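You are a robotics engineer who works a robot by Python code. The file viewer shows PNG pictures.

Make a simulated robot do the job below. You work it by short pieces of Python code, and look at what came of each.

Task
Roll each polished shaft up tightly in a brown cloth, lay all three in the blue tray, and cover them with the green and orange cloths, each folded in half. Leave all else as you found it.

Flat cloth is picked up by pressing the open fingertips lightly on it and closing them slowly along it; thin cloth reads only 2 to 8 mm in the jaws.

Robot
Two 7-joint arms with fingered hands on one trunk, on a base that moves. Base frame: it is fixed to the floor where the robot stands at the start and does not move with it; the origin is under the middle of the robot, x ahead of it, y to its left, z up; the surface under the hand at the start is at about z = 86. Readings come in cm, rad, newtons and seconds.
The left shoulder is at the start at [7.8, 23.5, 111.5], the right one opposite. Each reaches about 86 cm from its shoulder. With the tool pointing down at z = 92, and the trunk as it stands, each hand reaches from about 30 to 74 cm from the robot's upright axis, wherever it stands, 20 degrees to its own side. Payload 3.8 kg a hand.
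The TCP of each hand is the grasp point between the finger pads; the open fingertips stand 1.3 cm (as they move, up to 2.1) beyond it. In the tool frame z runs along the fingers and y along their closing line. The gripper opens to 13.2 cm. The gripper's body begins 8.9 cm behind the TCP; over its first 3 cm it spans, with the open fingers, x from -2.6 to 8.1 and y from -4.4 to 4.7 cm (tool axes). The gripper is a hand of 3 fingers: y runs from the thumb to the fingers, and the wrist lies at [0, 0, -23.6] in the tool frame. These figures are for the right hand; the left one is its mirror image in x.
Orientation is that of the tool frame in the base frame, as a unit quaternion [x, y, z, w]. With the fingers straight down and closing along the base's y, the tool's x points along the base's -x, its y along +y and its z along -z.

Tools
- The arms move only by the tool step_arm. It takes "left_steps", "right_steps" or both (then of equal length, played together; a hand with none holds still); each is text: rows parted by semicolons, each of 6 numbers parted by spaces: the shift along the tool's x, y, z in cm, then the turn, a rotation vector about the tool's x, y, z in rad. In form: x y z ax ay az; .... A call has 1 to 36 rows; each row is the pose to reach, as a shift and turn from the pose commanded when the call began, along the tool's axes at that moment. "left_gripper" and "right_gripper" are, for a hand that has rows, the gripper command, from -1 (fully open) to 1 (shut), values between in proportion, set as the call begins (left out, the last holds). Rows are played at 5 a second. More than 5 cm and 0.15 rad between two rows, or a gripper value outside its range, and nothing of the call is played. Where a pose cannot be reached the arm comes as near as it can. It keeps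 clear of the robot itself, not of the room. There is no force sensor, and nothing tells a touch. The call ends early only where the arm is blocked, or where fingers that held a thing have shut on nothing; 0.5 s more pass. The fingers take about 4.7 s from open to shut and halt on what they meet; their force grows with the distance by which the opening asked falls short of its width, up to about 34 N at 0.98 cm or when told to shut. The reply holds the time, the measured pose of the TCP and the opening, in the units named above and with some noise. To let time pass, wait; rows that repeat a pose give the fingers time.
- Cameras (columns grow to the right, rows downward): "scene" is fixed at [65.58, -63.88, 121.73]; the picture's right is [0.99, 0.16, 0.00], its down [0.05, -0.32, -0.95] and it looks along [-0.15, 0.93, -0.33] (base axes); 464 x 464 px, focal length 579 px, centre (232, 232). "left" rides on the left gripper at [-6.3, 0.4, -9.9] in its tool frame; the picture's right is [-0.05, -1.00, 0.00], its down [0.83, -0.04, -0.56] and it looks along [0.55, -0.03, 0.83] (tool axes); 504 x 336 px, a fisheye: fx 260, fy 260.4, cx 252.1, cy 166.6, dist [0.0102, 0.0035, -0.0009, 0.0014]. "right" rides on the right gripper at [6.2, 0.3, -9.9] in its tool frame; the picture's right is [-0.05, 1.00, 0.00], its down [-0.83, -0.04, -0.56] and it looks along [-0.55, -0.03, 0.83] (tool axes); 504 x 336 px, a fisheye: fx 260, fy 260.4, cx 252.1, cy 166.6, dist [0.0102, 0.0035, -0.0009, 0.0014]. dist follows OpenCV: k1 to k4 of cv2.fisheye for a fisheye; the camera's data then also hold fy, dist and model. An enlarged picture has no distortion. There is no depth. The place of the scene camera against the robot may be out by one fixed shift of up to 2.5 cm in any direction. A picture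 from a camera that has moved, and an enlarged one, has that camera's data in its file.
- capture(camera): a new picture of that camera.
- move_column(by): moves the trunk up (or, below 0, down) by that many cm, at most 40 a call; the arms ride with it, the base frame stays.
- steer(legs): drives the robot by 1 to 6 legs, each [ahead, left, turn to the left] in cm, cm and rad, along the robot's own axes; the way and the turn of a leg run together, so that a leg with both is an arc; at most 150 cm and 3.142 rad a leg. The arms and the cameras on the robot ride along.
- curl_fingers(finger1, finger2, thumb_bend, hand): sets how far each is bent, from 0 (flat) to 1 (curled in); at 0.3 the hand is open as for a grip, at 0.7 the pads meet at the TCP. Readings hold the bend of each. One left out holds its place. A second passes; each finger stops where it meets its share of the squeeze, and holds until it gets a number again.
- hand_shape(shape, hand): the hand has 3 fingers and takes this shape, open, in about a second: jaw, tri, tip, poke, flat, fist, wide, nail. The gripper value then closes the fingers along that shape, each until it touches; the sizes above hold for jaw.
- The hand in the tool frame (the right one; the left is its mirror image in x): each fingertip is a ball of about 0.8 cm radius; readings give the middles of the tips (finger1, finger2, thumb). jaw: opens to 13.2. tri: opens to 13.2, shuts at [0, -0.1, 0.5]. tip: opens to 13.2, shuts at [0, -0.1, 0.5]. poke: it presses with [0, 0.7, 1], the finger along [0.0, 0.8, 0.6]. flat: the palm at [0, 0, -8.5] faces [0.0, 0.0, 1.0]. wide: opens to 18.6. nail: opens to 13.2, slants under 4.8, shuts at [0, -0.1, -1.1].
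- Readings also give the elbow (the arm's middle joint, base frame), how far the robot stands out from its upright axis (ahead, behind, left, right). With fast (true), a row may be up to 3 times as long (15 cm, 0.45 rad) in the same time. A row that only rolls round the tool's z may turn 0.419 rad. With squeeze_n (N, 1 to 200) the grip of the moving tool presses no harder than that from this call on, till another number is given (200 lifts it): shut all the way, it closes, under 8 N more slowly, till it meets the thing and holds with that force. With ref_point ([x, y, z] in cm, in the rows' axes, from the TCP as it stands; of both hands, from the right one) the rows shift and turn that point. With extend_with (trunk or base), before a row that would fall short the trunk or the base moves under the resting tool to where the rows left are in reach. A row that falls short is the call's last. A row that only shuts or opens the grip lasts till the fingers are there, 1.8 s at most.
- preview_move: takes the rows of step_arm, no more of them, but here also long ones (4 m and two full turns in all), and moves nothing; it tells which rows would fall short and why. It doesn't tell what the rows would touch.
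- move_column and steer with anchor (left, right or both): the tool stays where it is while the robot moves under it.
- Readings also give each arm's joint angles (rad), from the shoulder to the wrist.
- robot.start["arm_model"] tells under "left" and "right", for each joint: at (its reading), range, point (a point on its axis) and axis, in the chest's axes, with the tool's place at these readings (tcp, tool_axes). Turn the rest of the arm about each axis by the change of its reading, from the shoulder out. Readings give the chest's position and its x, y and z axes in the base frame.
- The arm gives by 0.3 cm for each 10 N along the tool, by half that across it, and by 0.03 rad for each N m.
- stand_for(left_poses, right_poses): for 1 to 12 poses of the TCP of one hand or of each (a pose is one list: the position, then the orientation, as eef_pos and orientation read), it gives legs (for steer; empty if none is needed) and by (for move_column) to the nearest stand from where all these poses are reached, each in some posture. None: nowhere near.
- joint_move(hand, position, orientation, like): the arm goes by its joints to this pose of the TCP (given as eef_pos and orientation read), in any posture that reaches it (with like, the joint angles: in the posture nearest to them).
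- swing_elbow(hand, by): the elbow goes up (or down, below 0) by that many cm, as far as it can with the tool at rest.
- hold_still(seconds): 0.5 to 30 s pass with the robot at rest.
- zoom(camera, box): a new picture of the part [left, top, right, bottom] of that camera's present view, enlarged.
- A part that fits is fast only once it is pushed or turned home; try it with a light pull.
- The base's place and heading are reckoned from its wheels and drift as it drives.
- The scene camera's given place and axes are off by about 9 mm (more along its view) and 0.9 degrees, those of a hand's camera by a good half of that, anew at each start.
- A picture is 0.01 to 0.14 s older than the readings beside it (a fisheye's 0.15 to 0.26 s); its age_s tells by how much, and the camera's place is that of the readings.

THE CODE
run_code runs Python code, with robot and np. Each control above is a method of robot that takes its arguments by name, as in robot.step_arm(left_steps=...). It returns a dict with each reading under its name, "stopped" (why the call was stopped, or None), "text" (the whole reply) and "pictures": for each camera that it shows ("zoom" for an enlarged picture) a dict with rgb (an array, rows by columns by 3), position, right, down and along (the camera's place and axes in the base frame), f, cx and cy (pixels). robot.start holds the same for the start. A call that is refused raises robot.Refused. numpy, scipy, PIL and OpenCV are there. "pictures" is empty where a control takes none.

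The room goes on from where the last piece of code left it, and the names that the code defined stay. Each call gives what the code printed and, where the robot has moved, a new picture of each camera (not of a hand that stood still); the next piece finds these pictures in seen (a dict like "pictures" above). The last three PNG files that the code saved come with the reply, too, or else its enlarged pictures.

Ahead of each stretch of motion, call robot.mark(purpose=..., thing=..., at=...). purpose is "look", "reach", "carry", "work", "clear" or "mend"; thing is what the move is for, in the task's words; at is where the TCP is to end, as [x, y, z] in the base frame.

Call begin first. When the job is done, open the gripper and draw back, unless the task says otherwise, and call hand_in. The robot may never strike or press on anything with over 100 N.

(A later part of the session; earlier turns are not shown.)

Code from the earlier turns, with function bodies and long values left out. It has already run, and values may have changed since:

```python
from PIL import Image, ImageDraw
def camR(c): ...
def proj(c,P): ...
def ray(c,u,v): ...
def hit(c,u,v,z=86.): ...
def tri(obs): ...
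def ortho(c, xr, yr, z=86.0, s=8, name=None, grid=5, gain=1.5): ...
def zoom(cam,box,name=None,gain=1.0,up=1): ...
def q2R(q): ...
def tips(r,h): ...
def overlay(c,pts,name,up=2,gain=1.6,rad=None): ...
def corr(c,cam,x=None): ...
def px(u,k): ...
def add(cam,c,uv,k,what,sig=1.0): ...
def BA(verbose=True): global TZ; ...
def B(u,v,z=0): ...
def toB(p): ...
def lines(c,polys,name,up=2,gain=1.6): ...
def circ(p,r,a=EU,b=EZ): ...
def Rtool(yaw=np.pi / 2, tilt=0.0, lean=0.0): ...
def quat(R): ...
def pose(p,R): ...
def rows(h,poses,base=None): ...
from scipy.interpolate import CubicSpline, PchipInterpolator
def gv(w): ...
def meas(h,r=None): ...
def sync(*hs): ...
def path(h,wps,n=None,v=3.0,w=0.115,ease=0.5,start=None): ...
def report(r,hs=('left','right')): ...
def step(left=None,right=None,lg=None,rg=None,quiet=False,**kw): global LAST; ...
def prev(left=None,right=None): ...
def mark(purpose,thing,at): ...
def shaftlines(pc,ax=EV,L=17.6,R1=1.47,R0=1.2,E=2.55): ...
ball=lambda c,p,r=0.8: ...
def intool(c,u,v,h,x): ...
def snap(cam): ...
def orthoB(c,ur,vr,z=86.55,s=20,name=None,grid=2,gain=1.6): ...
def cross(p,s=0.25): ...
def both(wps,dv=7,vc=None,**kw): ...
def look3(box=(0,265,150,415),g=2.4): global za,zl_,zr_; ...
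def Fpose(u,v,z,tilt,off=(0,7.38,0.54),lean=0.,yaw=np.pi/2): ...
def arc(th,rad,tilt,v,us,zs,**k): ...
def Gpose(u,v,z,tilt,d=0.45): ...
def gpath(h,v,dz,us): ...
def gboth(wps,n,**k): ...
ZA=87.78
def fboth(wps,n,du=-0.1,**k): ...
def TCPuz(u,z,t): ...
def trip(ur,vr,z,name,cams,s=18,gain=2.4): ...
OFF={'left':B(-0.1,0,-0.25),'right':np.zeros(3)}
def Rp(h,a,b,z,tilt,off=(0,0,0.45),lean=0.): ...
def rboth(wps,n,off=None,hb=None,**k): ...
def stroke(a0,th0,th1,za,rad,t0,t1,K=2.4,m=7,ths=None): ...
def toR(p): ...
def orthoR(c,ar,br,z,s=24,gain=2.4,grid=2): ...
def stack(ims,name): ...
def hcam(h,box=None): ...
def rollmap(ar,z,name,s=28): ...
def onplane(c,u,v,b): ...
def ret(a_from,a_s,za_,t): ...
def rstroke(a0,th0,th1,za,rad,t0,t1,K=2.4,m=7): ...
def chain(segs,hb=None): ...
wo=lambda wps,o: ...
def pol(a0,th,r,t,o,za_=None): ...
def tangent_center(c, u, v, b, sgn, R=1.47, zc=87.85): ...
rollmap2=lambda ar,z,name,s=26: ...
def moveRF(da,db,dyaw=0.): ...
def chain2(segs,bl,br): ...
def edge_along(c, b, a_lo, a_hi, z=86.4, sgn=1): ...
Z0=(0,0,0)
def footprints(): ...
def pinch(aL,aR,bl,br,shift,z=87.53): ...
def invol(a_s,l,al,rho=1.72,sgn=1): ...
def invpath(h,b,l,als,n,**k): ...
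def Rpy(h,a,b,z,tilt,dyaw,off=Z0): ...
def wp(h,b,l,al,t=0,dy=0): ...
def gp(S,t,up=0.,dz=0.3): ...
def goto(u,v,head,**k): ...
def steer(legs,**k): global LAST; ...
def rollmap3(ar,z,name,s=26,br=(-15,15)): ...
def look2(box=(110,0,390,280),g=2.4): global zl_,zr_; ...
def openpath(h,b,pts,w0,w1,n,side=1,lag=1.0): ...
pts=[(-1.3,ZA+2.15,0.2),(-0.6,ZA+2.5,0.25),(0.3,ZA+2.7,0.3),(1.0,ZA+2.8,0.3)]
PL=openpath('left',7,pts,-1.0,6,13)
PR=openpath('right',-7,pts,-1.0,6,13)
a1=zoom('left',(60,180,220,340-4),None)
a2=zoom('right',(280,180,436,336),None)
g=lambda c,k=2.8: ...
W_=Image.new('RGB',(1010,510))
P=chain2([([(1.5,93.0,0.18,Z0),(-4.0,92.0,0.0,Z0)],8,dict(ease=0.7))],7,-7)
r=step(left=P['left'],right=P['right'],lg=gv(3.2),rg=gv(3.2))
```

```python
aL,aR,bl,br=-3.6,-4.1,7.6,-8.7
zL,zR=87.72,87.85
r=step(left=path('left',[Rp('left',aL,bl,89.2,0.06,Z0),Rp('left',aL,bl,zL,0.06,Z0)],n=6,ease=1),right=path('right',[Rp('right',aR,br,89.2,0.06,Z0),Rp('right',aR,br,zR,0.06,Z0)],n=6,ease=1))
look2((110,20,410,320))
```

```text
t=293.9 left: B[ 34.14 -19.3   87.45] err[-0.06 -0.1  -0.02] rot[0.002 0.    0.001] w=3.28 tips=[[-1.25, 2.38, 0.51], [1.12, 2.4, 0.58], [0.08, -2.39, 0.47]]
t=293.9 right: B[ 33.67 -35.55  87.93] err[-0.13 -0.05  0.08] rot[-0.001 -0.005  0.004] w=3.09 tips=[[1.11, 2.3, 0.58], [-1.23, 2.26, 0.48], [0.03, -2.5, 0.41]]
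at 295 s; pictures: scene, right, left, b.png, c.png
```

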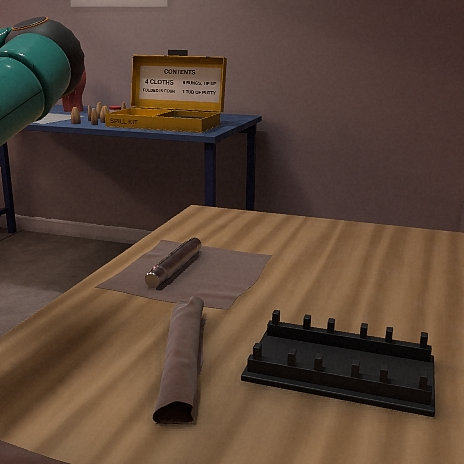

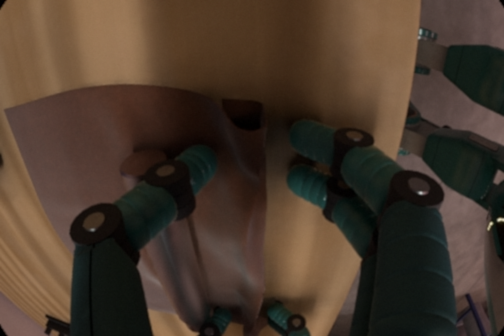

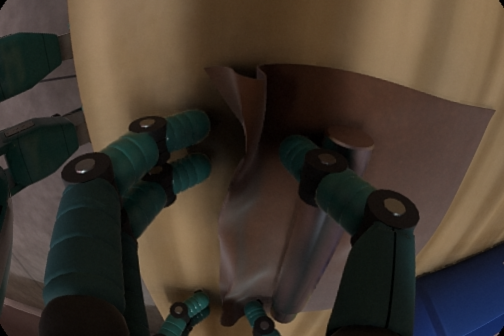

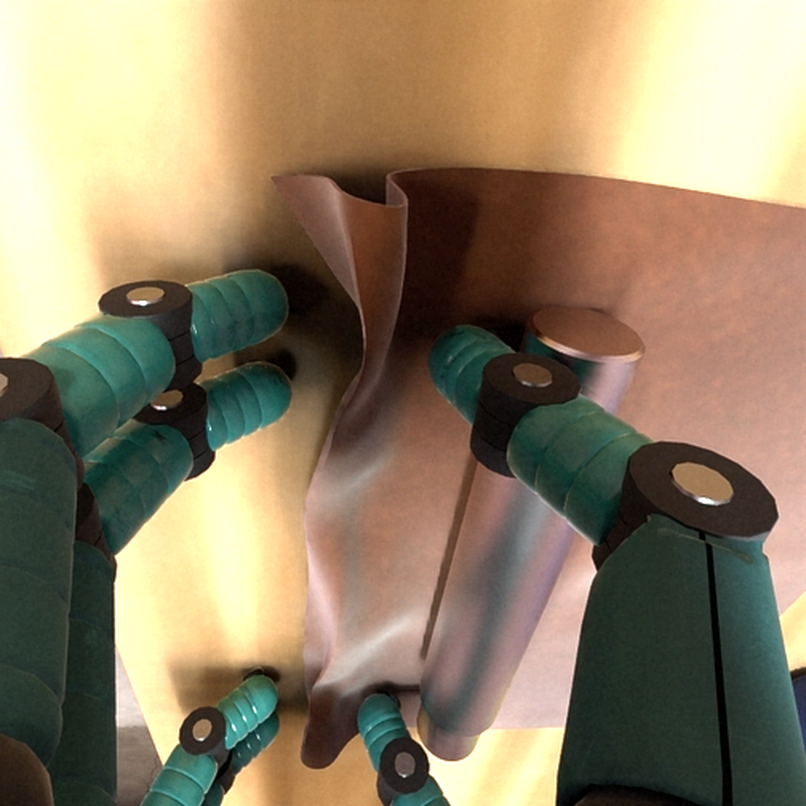

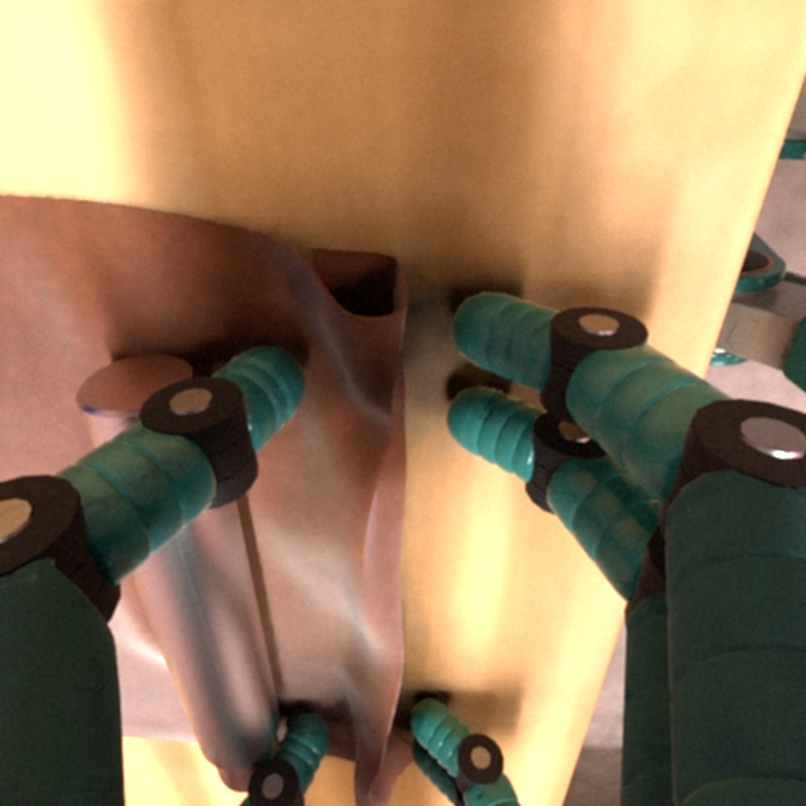

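```python
r=step(left=path('left',[Rp('left',aL+0.1,bl,zL,0.03,Z0)],n=9,ease=0),right=path('right',[Rp('right',aR-0.1,br,zR-0.03,0.03,Z0)],n=9,ease=0),lg=1,rg=1,squeeze_n=7)
mark('work','roll the shaft up in the brown cloth',Rp('right',-2.6,br,89.8,0.05,Z0)[0])
r=step(left=path('left',[Rp('left',-2.6,bl,89.8,0.05,Z0)],n=5,ease=1),right=path('right',[Rp('right',-2.7,br,89.8,0.05,Z0)],n=5,ease=1))
look2((110,20,410,320))
```

```text
t=296.9 left: B[ 34.3 -19.3  87.5] err[ 0.   -0.1   0.03] rot[-0.    -0.001  0.001] w=0.0 tips=[[-1.11, 0.48, 0.63], [1.15, 0.54, 0.56], [0.01, -0.72, 0.48]]
t=296.9 right: B[ 33.66 -35.57  87.94] err[-0.04 -0.07  0.12] rot[-0.001 -0.01   0.004] w=0.0 tips=[[1.3, 0.56, 0.69], [-1.27, 0.53, 0.6], [0.06, -0.68, 0.52]]
t=298.4 left: B[ 35.13 -19.3   89.51] err[-0.07 -0.1  -0.04] rot[0.    0.003 0.001] w=0.0 tips=[[-1.11, 0.48, 0.63], [1.15, 0.54, 0.56], [0.01, -0.72, 0.48]]
t=298.4 right: B[ 35.13 -35.52  89.87] err[-0.07 -0.02  0.07] rot[ 0.004 -0.001  0.004] w=0.0 tips=[[1.3, 0.56, 0.69], [-1.23, 0.6, 0.62], [-0.01, -0.46, 0.52]]
at 299 s; pictures: scene, right, left, b.png, c.png
```

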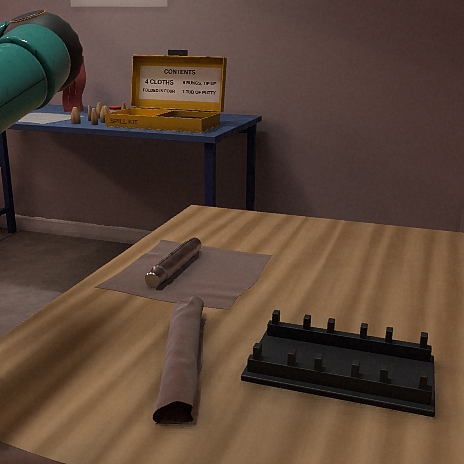

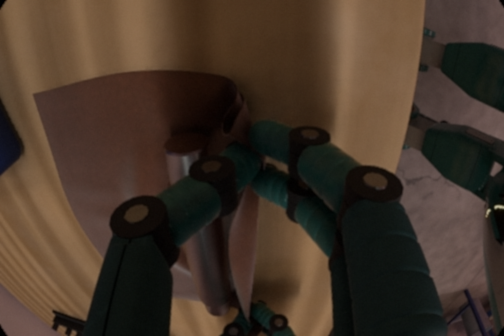

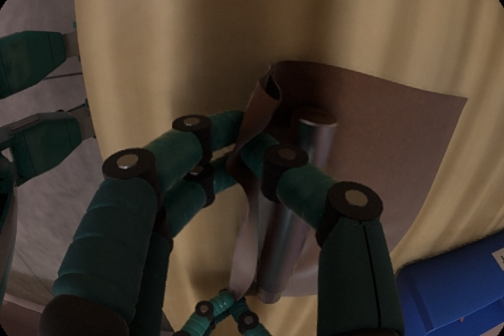

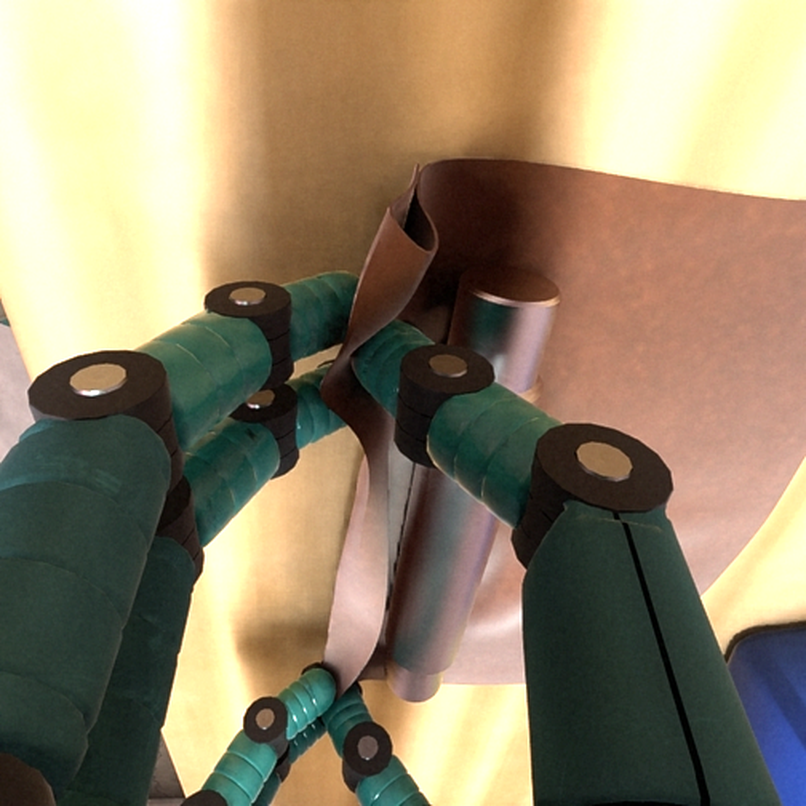

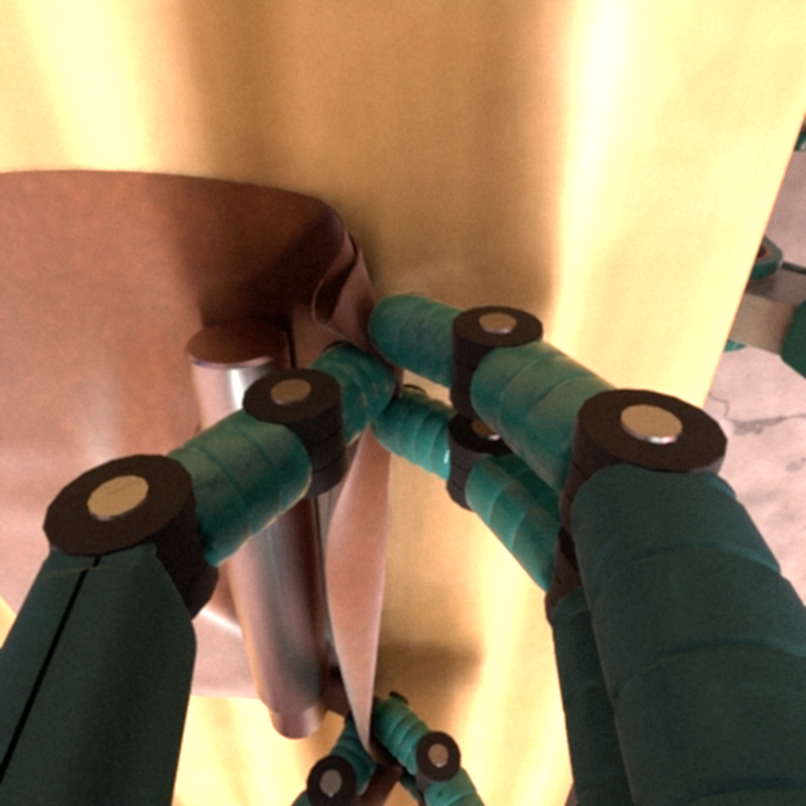

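```python
PC=(0,-0.05,0.55)
AS=2.8
def pp(th,r): return AS+r*np.sin(np.radians(th)),ZA+r*np.cos(np.radians(th))
WL=[(-0.7,ZA+2.35,0.08),(1.8,ZA+2.8,0.14),pp(28,2.95)+(0.2,)]
WR=[(-0.5,ZA+2.7,0.08),(2.4,ZA+2.9,0.14),pp(48,3.0)+(0.2,)]
PL=path('left',[Rp('left',a,bl,z,t,PC) for a,z,t in WL],n=12,ease=0.6); PR=path('right',[Rp('right',a,br,z,t,PC) for a,z,t in WR],n=12,ease=0.6)
mark('work','roll the shaft up in the brown cloth',PR[-1][0])
r=step(left=PL,right=PR)
look2((110,20,410,320))
cl,cr=rollmap3((-4,10),ZA,'m.png',s=32)
```

```text
t=301.4 left: B[ 41.83 -19.3   90.62] err[ 0.01 -0.1  -0.04] rot[0.002 0.004 0.002] w=0.0 tips=[[-1.11, 0.48, 0.63], [1.15, 0.54, 0.56], [0.01, -0.72, 0.48]]
t=301.4 right: B[ 42.69 -35.55  90.39] err[-0.08 -0.05  0.07] rot[0.003 0.002 0.004] w=0.0 tips=[[1.3, 0.56, 0.69], [-1.23, 0.6, 0.62], [-0.01, -0.46, 0.52]]
at 301 s; pictures: scene, right, left, b.png, c.png, m.png
```

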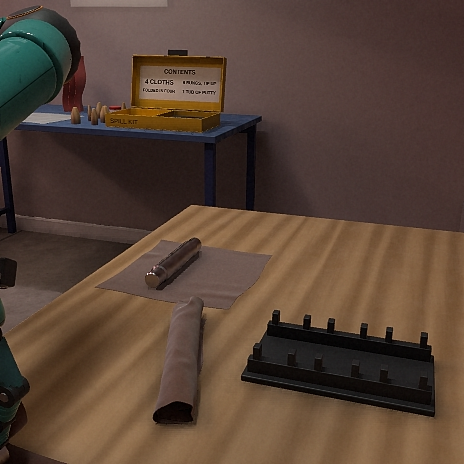

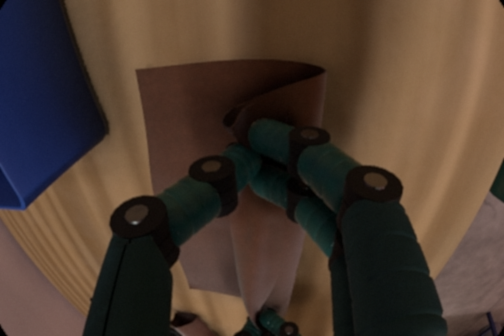

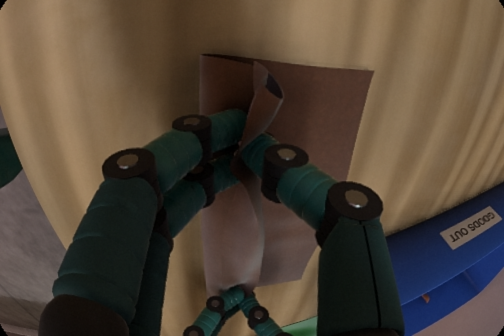

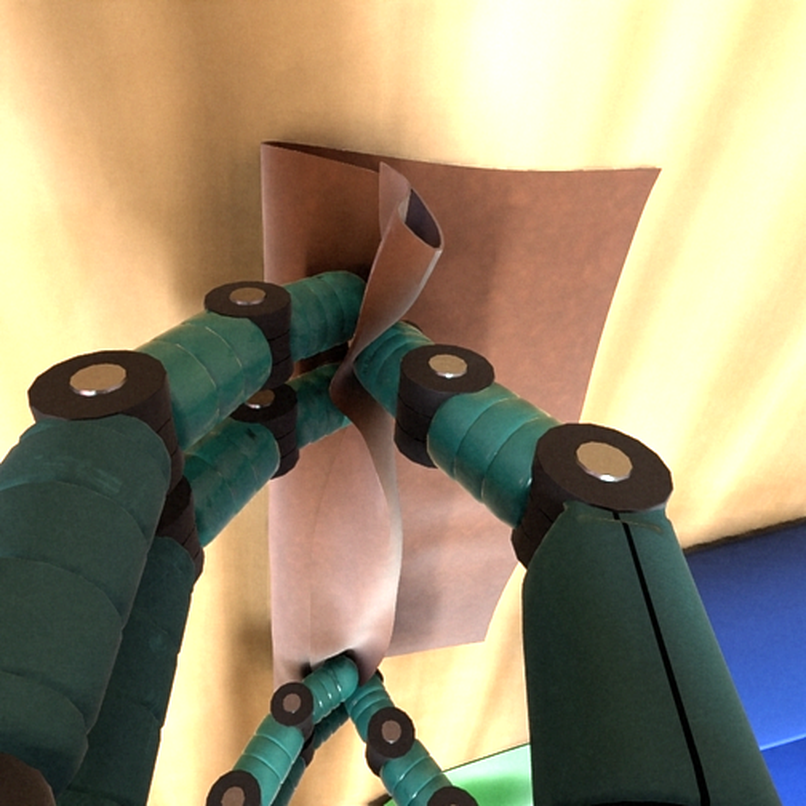

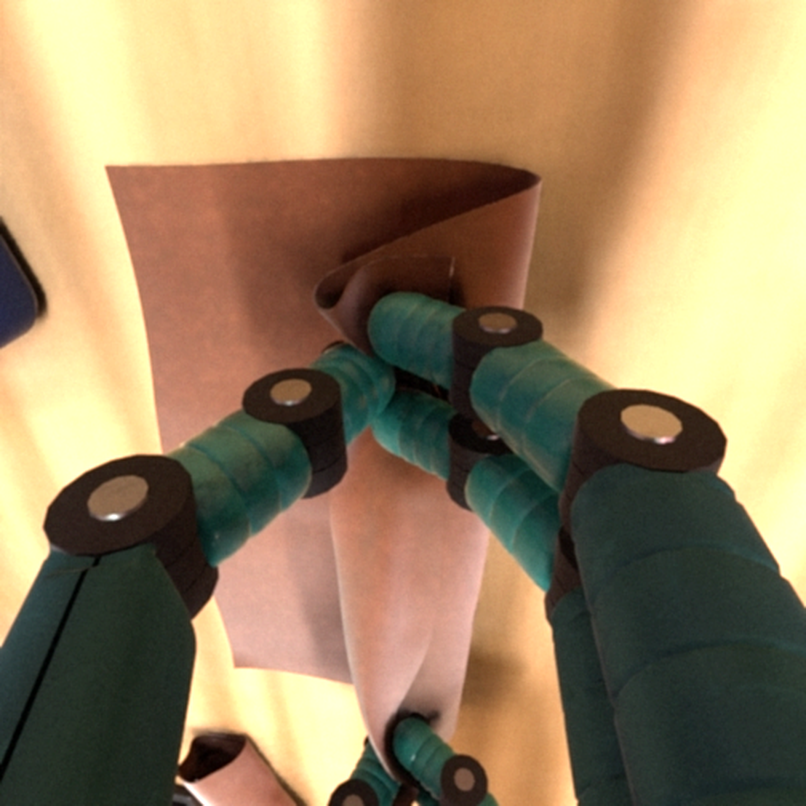

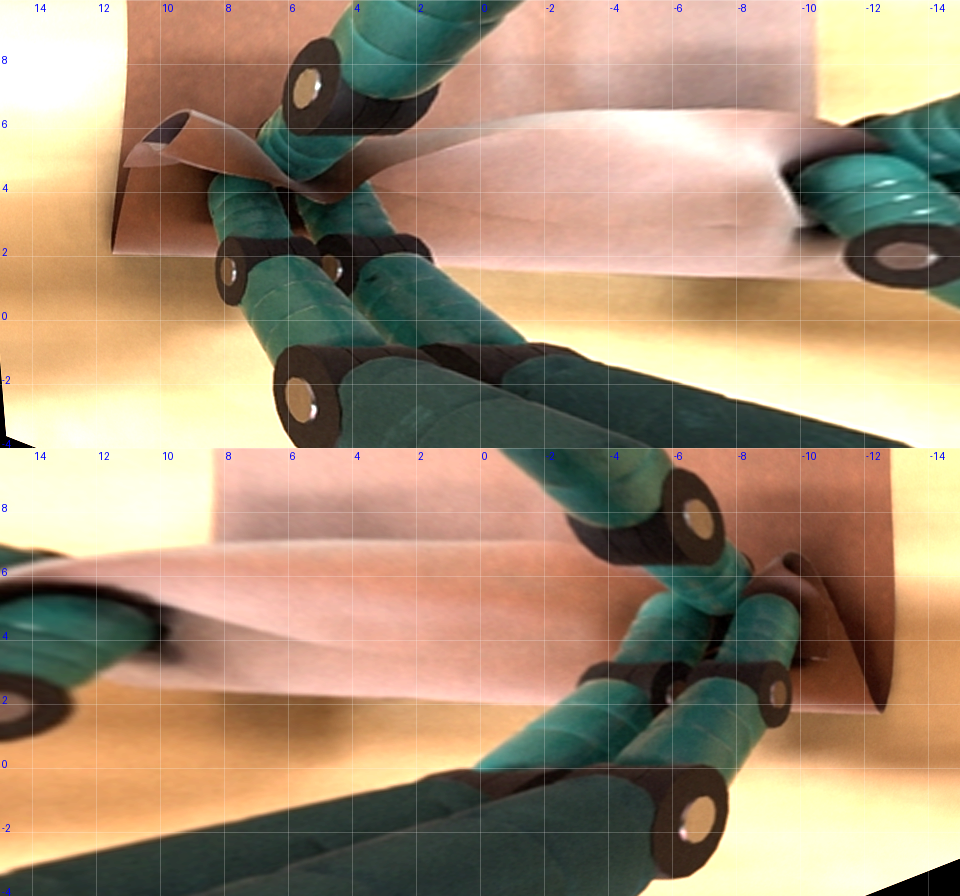

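```python
AS=3.45
fl=toR(tips(r,'left')-OFF['left'])[:2].mean(0); fr=toR(tips(r,'right'))[:2].mean(0); print(fl,fr)
PL=openpath('left',bl,[(fl[0],fl[2],0.2),(fl[0]+0.35,fl[2],0.25),(fl[0]+0.3,fl[2]+0.5,0.3),(AS-0.8,ZA+3.7,0.35)],-0.5,6,13)
PR=openpath('right',br,[(fr[0],fr[2],0.2),(fr[0]+0.2,fr[2],0.25),(fr[0]+0.1,fr[2]+0.8,0.3),(AS-0.8,ZA+3.7,0.35)],-0.5,6,13)
r=step(left=PL,right=PR,lg=gv(6),rg=gv(6))
look2((80,0,416,336))
cl,cr=rollmap3((-3,11),ZA,'m.png',s=32)
```

```text
[ 3.64911231  7.4837806  90.18700302] [ 4.34839297 -8.77939815 89.6339301 ]
t=304.5 left: B[ 43.82 -19.24  93.03] err[-0.03 -0.04  0.03] rot[ 0.005  0.    -0.002] w=5.95 tips=[[-1.22, 3.77, 0.57], [1.17, 3.9, 0.53], [-0.04, -3.85, 0.4]]
t=304.5 right: B[ 43.88 -35.53  93.35] err[-0.07 -0.03  0.1 ] rot[ 0.    -0.001  0.   ] w=6.07 tips=[[1.25, 3.87, 0.51], [-1.17, 3.94, 0.54], [-0.07, -3.85, 0.42]]
at 304 s; pictures: scene, right, left, b.png, c.png, m.png
```

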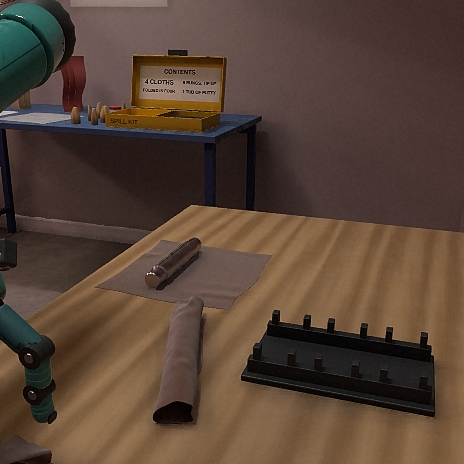

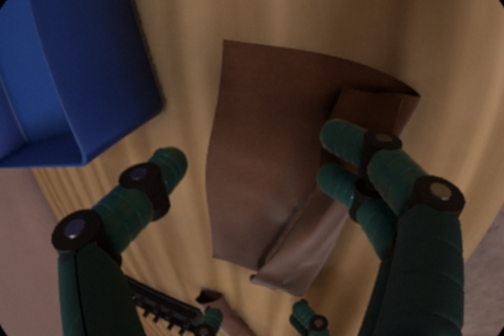

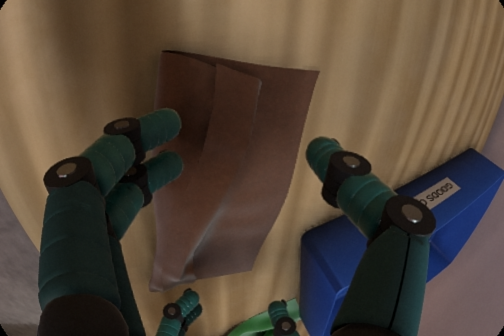

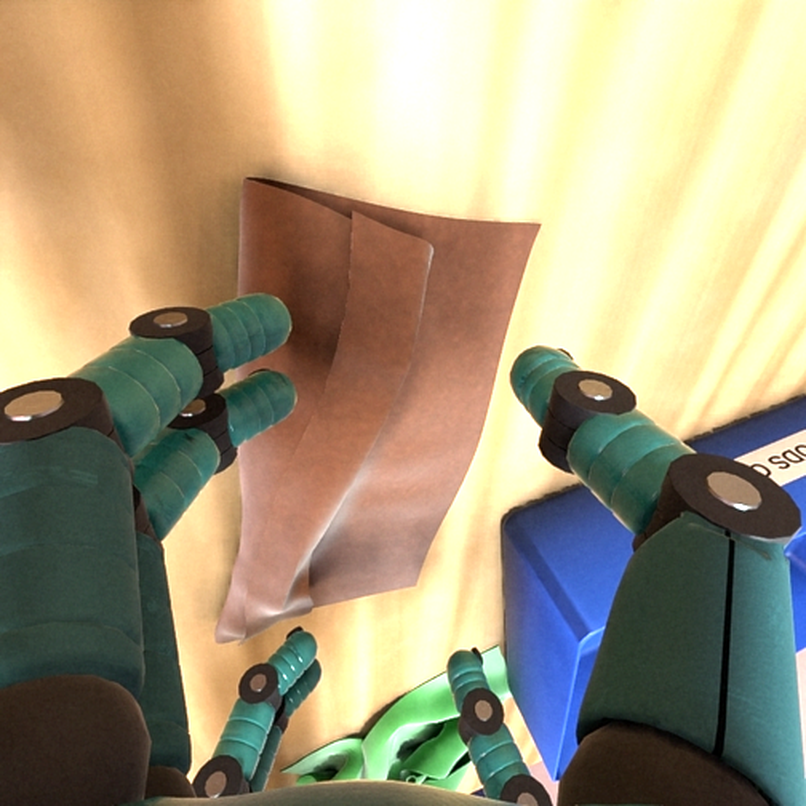

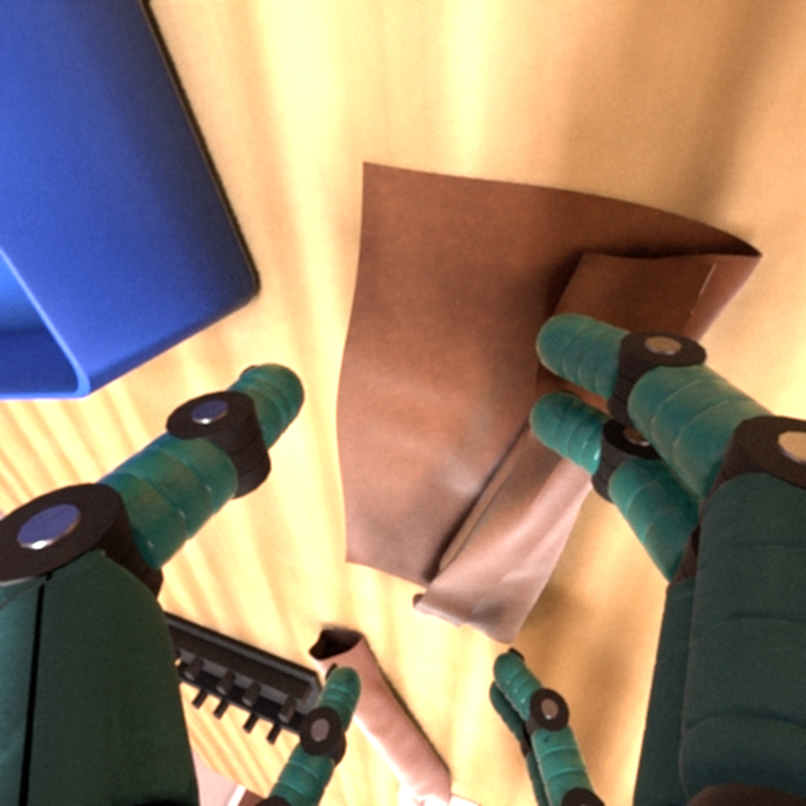

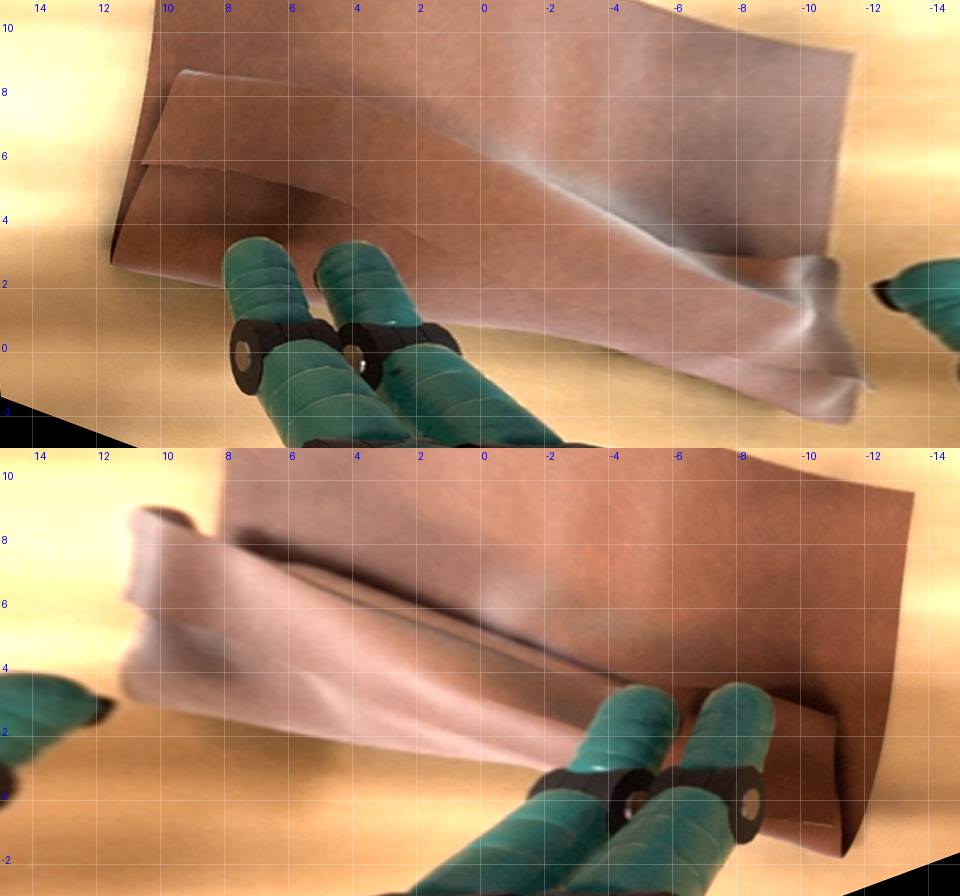

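```python
def fakecam(h,box,p,R):
    c=corr(zoom(h,box),h); p0,R0=meas(h); d=dict(c)
    M=R@R0.T; d['position']=p+M@(np.array(c['position'])-p0)
    for k in('right','down','along'): d[k]=M@np.array(c[k])
    return d
def at(h,box,p,t,pts,z=86.55):
    c=fakecam(h,box,p,Rtool(tilt=t)); c['position']=c['position']-OFF[h]
    return [toR(hit(c,x/1.6,y/1.6,z)).round(1) for x,y in pts]
print('pinch over top', at('right',(110,20,410,320),B(42.69,-35.55,90.39),0.2,[(105,165),(235,665),(45,305)]), at('left',(110,20,410,320),B(41.83,-19.3,90.62),0.2,[(660,170),(485,640)]))
print('before 2nd pinch', at('right',(100,0,400,300),B(42.17,-33.83,92.23),0.3,[(191,161),(295,665),(137,295)]))
print('now', at('right',(80,0,416,336),B(43.88,-35.53,93.35),0.35,[(364,162),(346,561),(259,288)]), at('left',(80,0,416,336),B(43.82,-19.24,93.03),0.35,[(541,224),(417,586)]))
cl,cr=rollmap3((-5,17),86.55,'m.png',s=26)
```

```text
pinch over top [array([ 12.5, -12.6,  86.6]), array([13.7, 11.2, 86.6]), array([16.2, -8.5, 86.6])] [array([13.3, 10.8, 86.6]), array([ 12.4, -13. ,  86.6])]
before 2nd pinch [array([ 12.4, -12.4,  86.6]), array([13.4, 11.4, 86.6]), array([16. , -8.4, 86.6])]
now [array([ 10.2, -13.4,  86.6]), array([14.4, 10.1, 86.6]), array([16. , -8.5, 86.6])] [array([14.1,  9.6, 86.6]), array([ 10.1, -14.1,  86.6])]
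at 304 s; pictures: m.png
```

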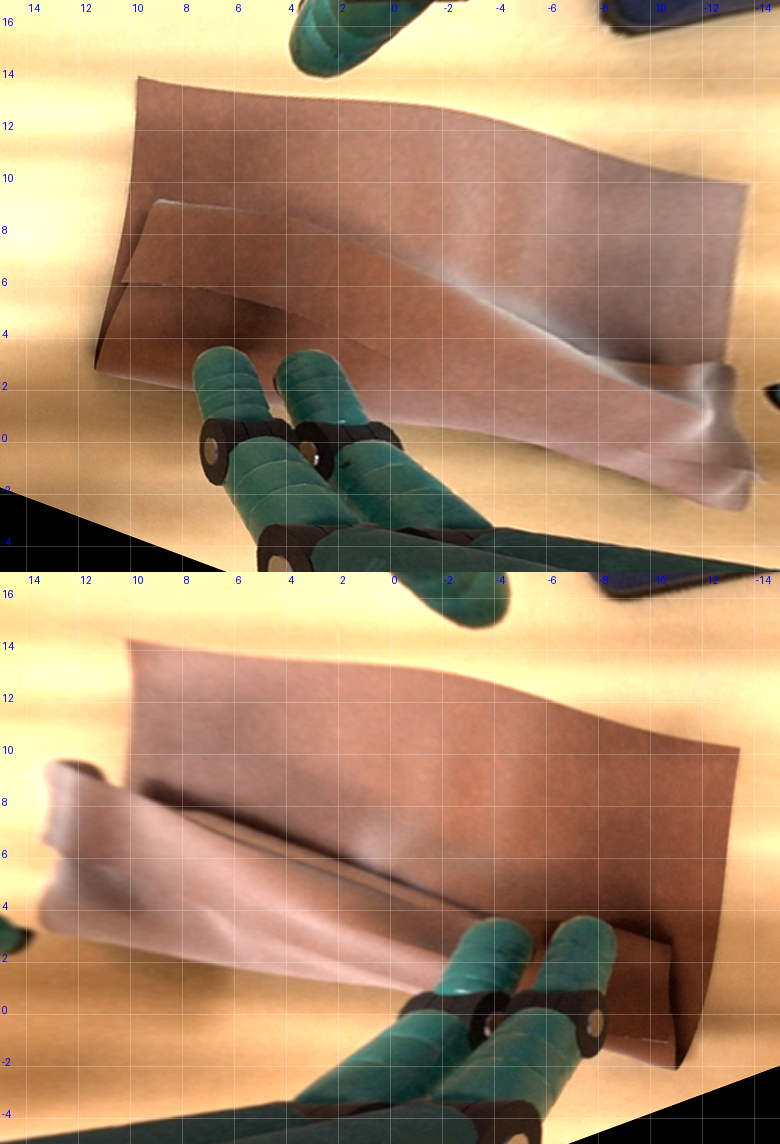

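```python
moveRF(3.4,-0.5,0.15)
F6=(0,3.83,0.52); T6=(0,-3.85,0.42)
mark('mend','square the polished shaft on the brown cloth',Rp('left',2.4,5.6,ZA+0.35,-0.05,T6)[0])
PL=path('left',[Rp('left',4.6,5.6,ZA+3.4,0.05,T6),Rp('left',4.2,5.6,ZA+0.5,-0.05,T6)],n=8,ease=0.7)
PR=path('right',[Rp('right',-3.6,-5.6,ZA+3.3,0.35,F6),Rp('right',-4.0,-5.6,ZA+0.3,0.3,F6)],n=8,ease=0.7)
PL+=path('left',[Rp('left',2.3,5.6,ZA+0.4,-0.05,T6)],n=6,ease=0.8,start=PL[-1])
PR+=path('right',[Rp('right',-2.65,-5.6,ZA+0.2,0.3,F6)],n=6,ease=0.8,start=PR[-1])
r=step(left=PL,right=PR)
look2((80,0,416,336))
cl,cr=rollmap3((-6,13),ZA,'m.png',s=28)
```

```text
t=307.8 left: B[ 38.79 -22.13  88.52] err[-0.07 -0.14 -0.02] rot[-0.002 -0.003  0.003] w=6.06 tips=[[-1.22, 3.77, 0.57], [1.17, 3.9, 0.53], [-0.01, -3.96, 0.44]]
t=307.8 right: B[ 42.75 -32.87  91.11] err[-0.23 -0.16  1.5 ] rot[-0.005  0.01   0.012] w=6.06 tips=[[1.25, 3.02, 0.38], [-1.28, 4.45, 0.48], [-0.07, -3.85, 0.42]]
at 310 s; pictures: scene, right, left, b.png, c.png, m.png
```

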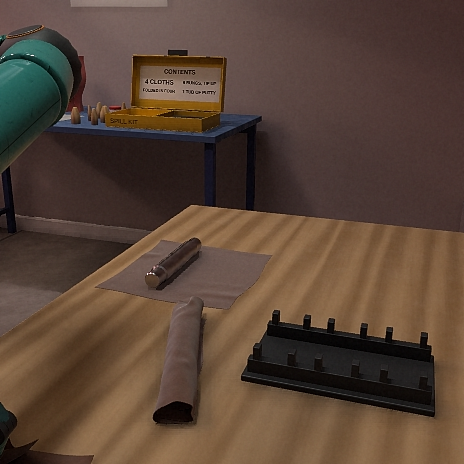

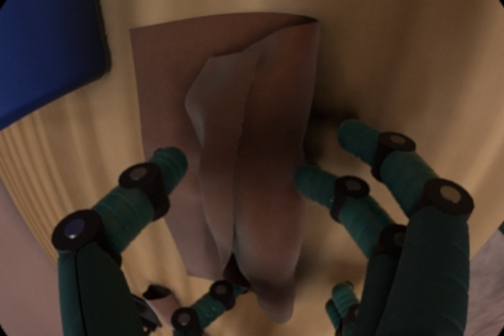

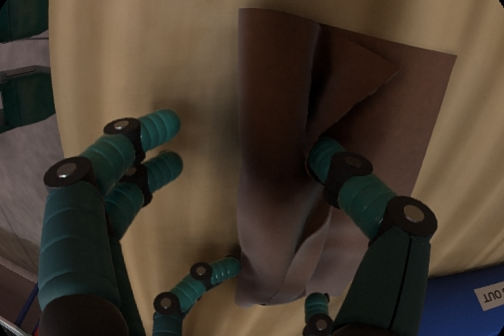

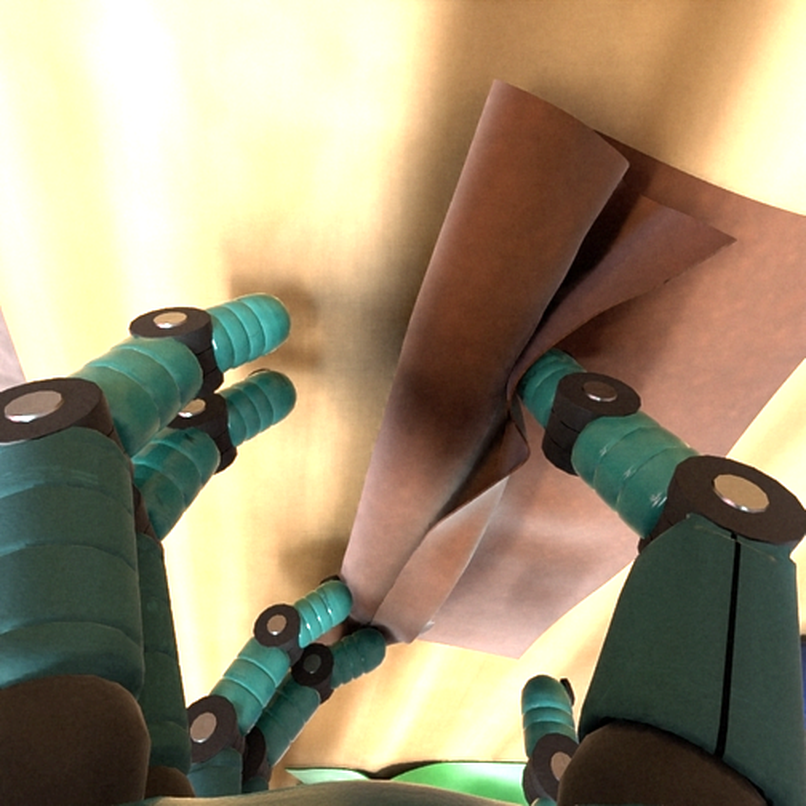

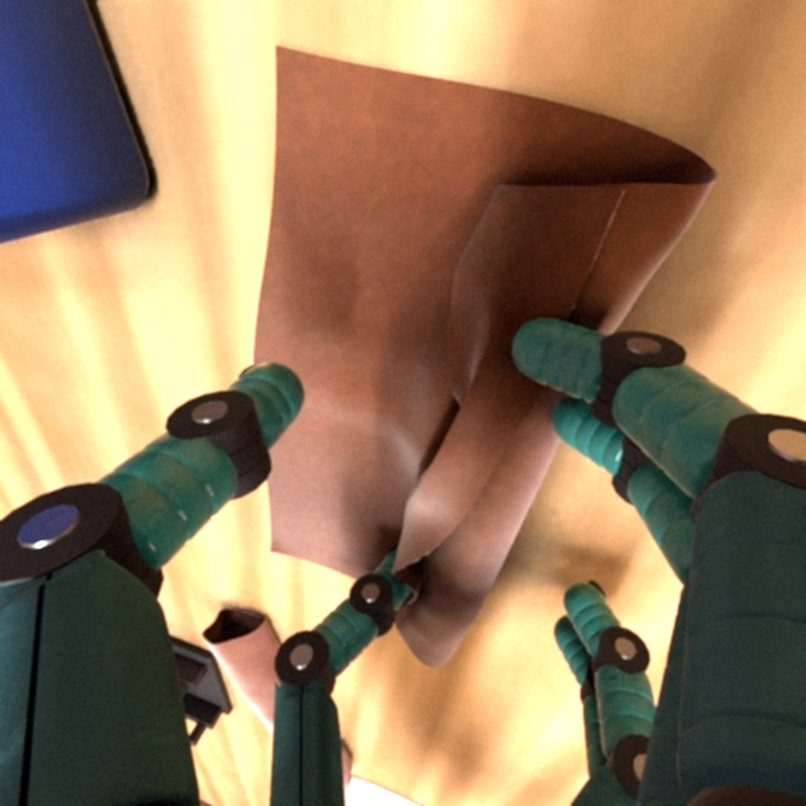

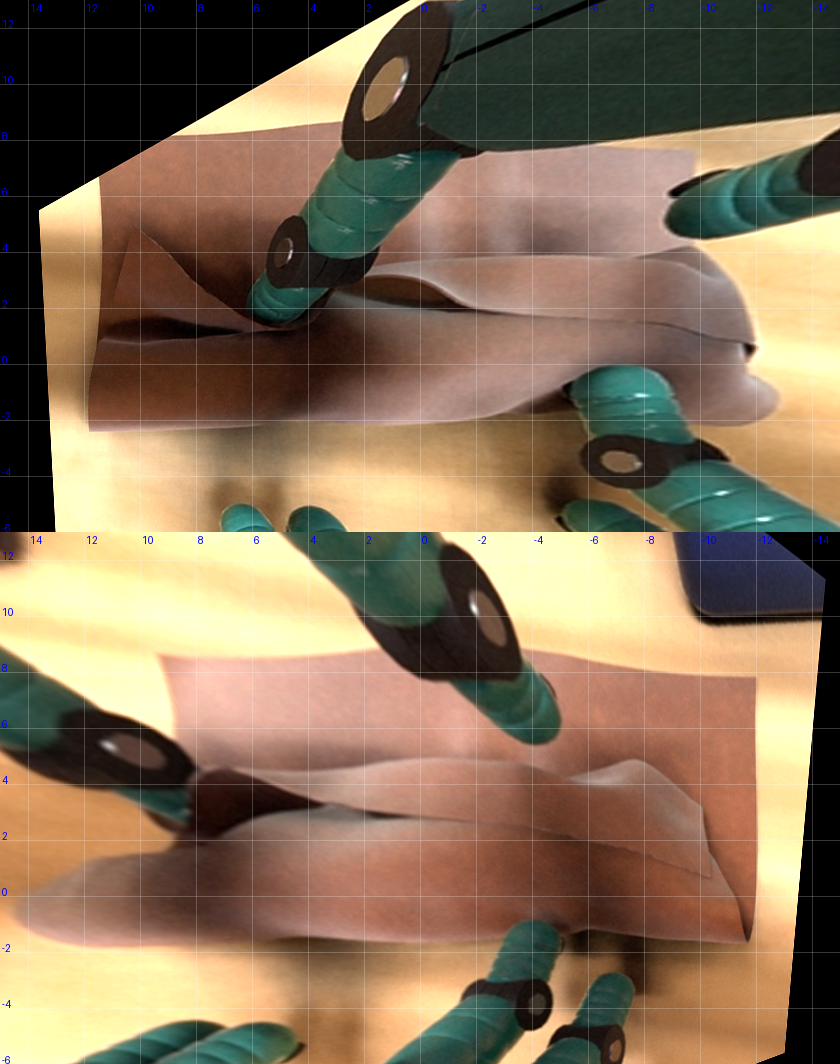

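```python
print(r['text'])
for h in('left','right'): print(h,toR(tips(r,h)-OFF[h]).round(2))
r2=robot.capture(camera='right'); print(r2['text'])
Image.fromarray(np.clip(r2['pictures']['right']['rgb']*2.4,0,255).astype(np.uint8)).resize((1008,672)).save('c.png')
```

```text
t: 307.8
left_eef_pos: [34.65, -28.17, 88.52]
left_orientation: [-0.703, 0.711, 0.016, -0.017]
left_grip_width: 6.06
left_shape: jaw
left_bend: [0.52, 0.51, 0.51]
left_fingertips: [[-1.22, 3.77, 0.57], [1.17, 3.9, 0.53], [-0.01, -3.96, 0.44]]
left_joint angles: [2.114, 0.862, -1.609, 1.833, -1.328, 1.309, 1.518]
left_elbow: [32.3, 0.71, 119.2]
right_eef_pos: [36.81, -39.41, 91.11]
right_orientation: [-0.699, 0.7, -0.104, 0.1]
right_grip_width: 6.06
right_shape: jaw
right_bend: [0.57, 0.48, 0.52]
right_fingertips: [[1.25, 3.02, 0.38], [-1.28, 4.45, 0.48], [-0.07, -3.85, 0.42]]
right_joint angles: [1.768, 0.869, -1.121, 1.995, 1.302, -1.613, -1.819]
right_elbow: [20.59, -67.4, 110.59]
left joints allow a turn about the tool's z of: [4.538, -2.094]
right joints allow a turn about the tool's z of: [4.887, -1.222]
trunk travel left (down, up): [-40.5, 7.6]
robot x, y, heading: [-10.24, -25.49, -0.165]
stands out: [54.0, 28.0, 40.0, 42.0]
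chest position: [-7.55, -26.14, 110.67]
chest axes: [[0.9079, -0.153, -0.3902], [0.1663, 0.9861, 0.0002], [0.3847, -0.0651, 0.9207]]
left [[-5.41  6.68 88.37]
 [-5.53  4.29 88.42]
 [ 2.32  5.49 88.15]]
right [[-2.17 -7.01 89.89]
 [-3.54 -4.5  89.37]
 [ 4.41 -5.6  91.81]]
taken
at 310 s; pictures: c.png
```

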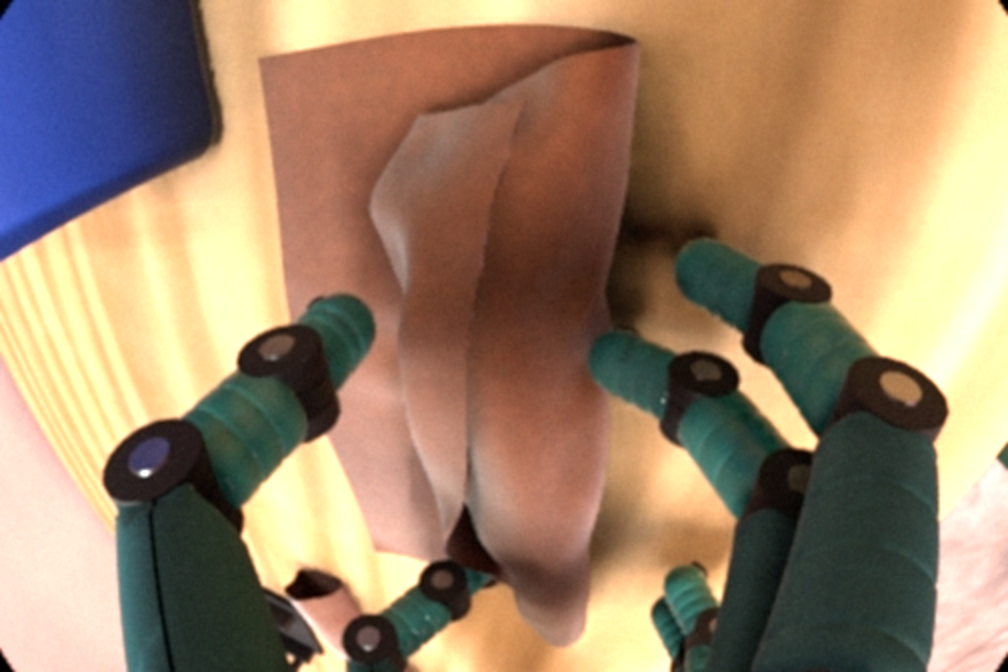

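```python
mark('mend','brown cloth',Rp('right',-3.8,-5.6,ZA+1.6,0.3,F6)[0])
r=step(right=path('right',[Rp('right',-3.8,-5.6,ZA+1.6,0.3,F6)],n=4,ease=0.8))
print(r['text'])
look2((80,0,416,336))
```

```text
t=311.8 right: B[ 41.82 -32.93  91.03] err[-0.03 -0.05  0.02] rot[-0.001 -0.004  0.002] w=6.06 tips=[[1.17, 3.85, 0.51], [-1.2, 3.76, 0.54], [0.02, -4.0, 0.4]]
t: 311.8
left_eef_pos: [34.7, -28.13, 88.55]
left_orientation: [-0.703, 0.711, 0.017, -0.018]
left_grip_width: 6.02
left_shape: jaw
left_bend: [0.52, 0.51, 0.52]
left_fingertips: [[-1.22, 3.77, 0.57], [1.17, 3.9, 0.53], [-0.04, -3.9, 0.41]]
left_joint angles: [2.119, 0.866, -1.606, 1.836, -1.325, 1.312, 1.52]
left_elbow: [32.3, 0.71, 119.2]
right_eef_pos: [35.88, -39.32, 91.03]
right_orientation: [-0.695, 0.703, -0.108, 0.106]
right_grip_width: 6.06
right_shape: jaw
right_bend: [0.52, 0.52, 0.51]
right_fingertips: [[1.17, 3.85, 0.51], [-1.2, 3.76, 0.54], [0.02, -4.0, 0.4]]
right_joint angles: [1.784, 0.89, -1.138, 2.053, 1.3, -1.602, -1.761]
right_elbow: [20.42, -67.79, 110.89]
right joints allow a turn about the tool's z of: [4.887, -1.222]
trunk travel left (down, up): [-40.5, 7.6]
robot x, y, heading: [-10.24, -25.49, -0.165]
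stands out: [54.0, 28.0, 40.0, 42.0]
chest position: [-7.32, -26.18, 110.57]
chest axes: [[0.9062, -0.1528, -0.3942], [0.1663, 0.9861, 0.0], [0.3887, -0.0655, 0.919]]
at 312 s; pictures: scene, right, b.png, c.png
```

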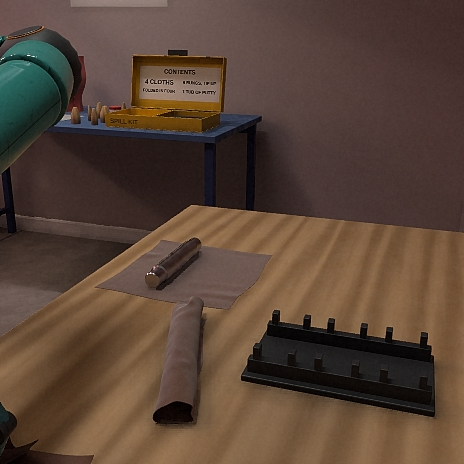

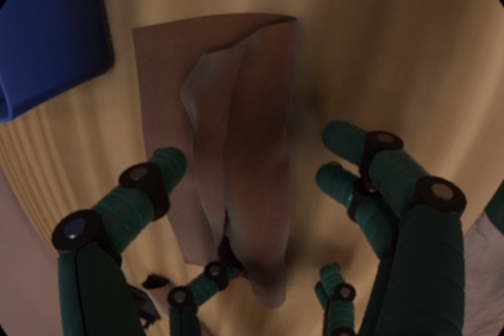

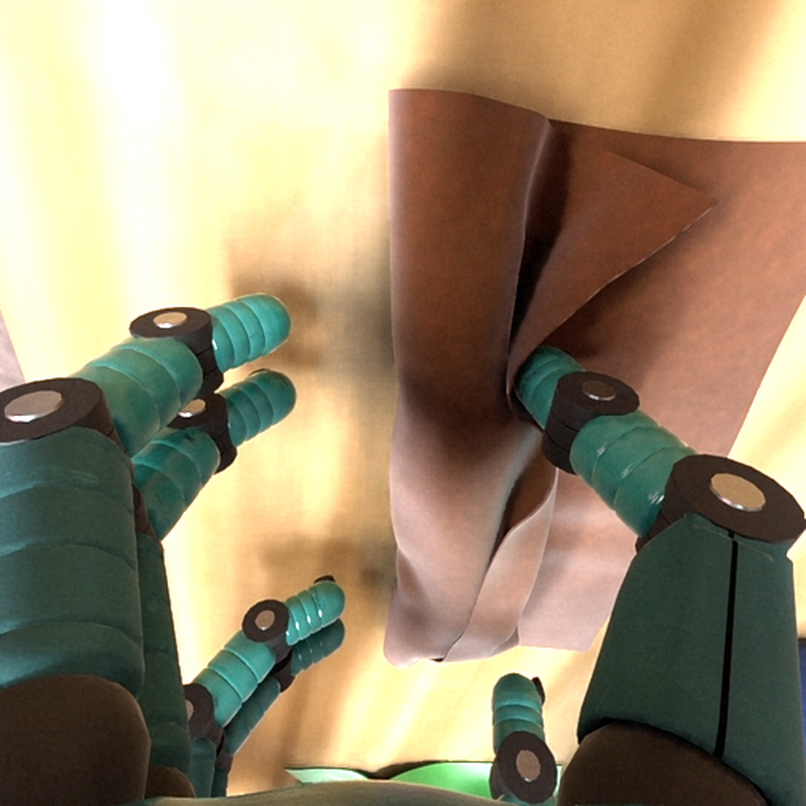

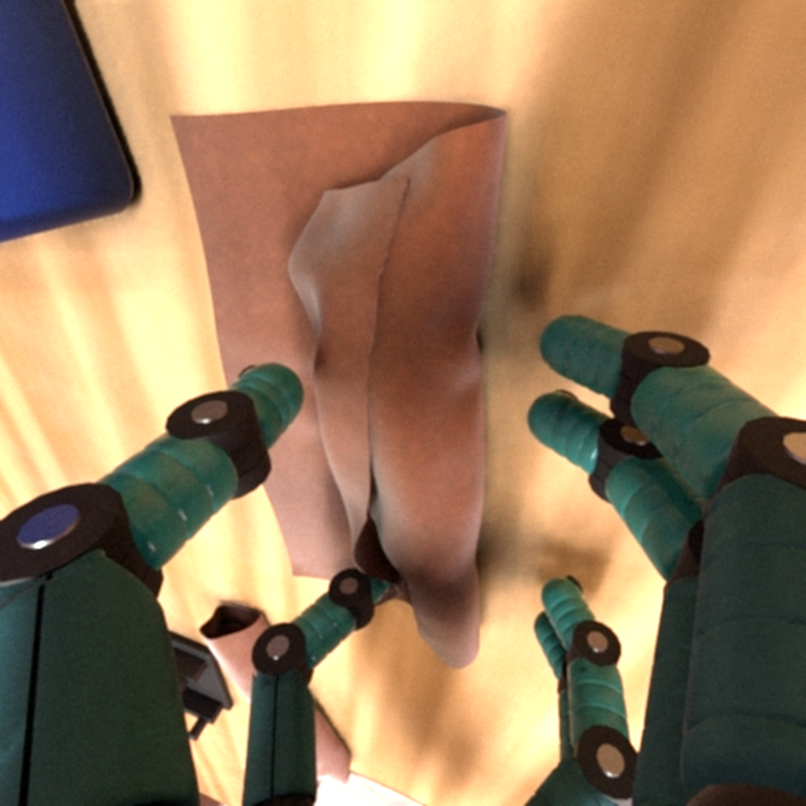

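```python
F3=(0,2.35,0.52)
bl,br=3.6,-6.3
mark('work','roll the shaft up in the brown cloth',Rp('right',5.5,br,ZA,0.4,F3)[0])
PL=path('left',[Rp('left',3.1,5.6,ZA+1.6,0.05,T6),Rp('left',3.8,5.0,ZA+4.4,0.2,T6),Rp('left',-0.6,bl,ZA+3.1,0.4,F3)],n=10,ease=0.6)
PR=path('right',[Rp('right',-3.0,-5.8,ZA+3.0,0.33,F6),Rp('right',-0.9,br,ZA+3.1,0.4,F3)],n=10,ease=0.6)
r=step(left=PL[:3],right=PR[:3],quiet=True) if False else None
r=step(left=PL,right=PR,lg=gv(3),rg=gv(3))
look2((80,0,416,336))
cl,cr=rollmap3((-5,12),ZA+0.5,'m.png',s=28)
```

```text
t=314.3 left: B[ 42.02 -23.66  92.02] err[ 0.01 -0.13 -0.  ] rot[ 0.001 -0.006 -0.   ] w=2.9 tips=[[-1.19, 2.31, 0.63], [1.18, 2.35, 0.52], [-0.07, -2.35, 0.38]]
t=314.3 right: B[ 43.24 -33.4   92.23] err[-0.06 -0.03 -0.04] rot[ 0.    -0.004 -0.   ] w=3.05 tips=[[1.24, 2.19, 0.52], [-1.21, 2.33, 0.55], [-0.07, -2.45, 0.4]]
at 314 s; pictures: scene, right, left, b.png, c.png, m.png
```

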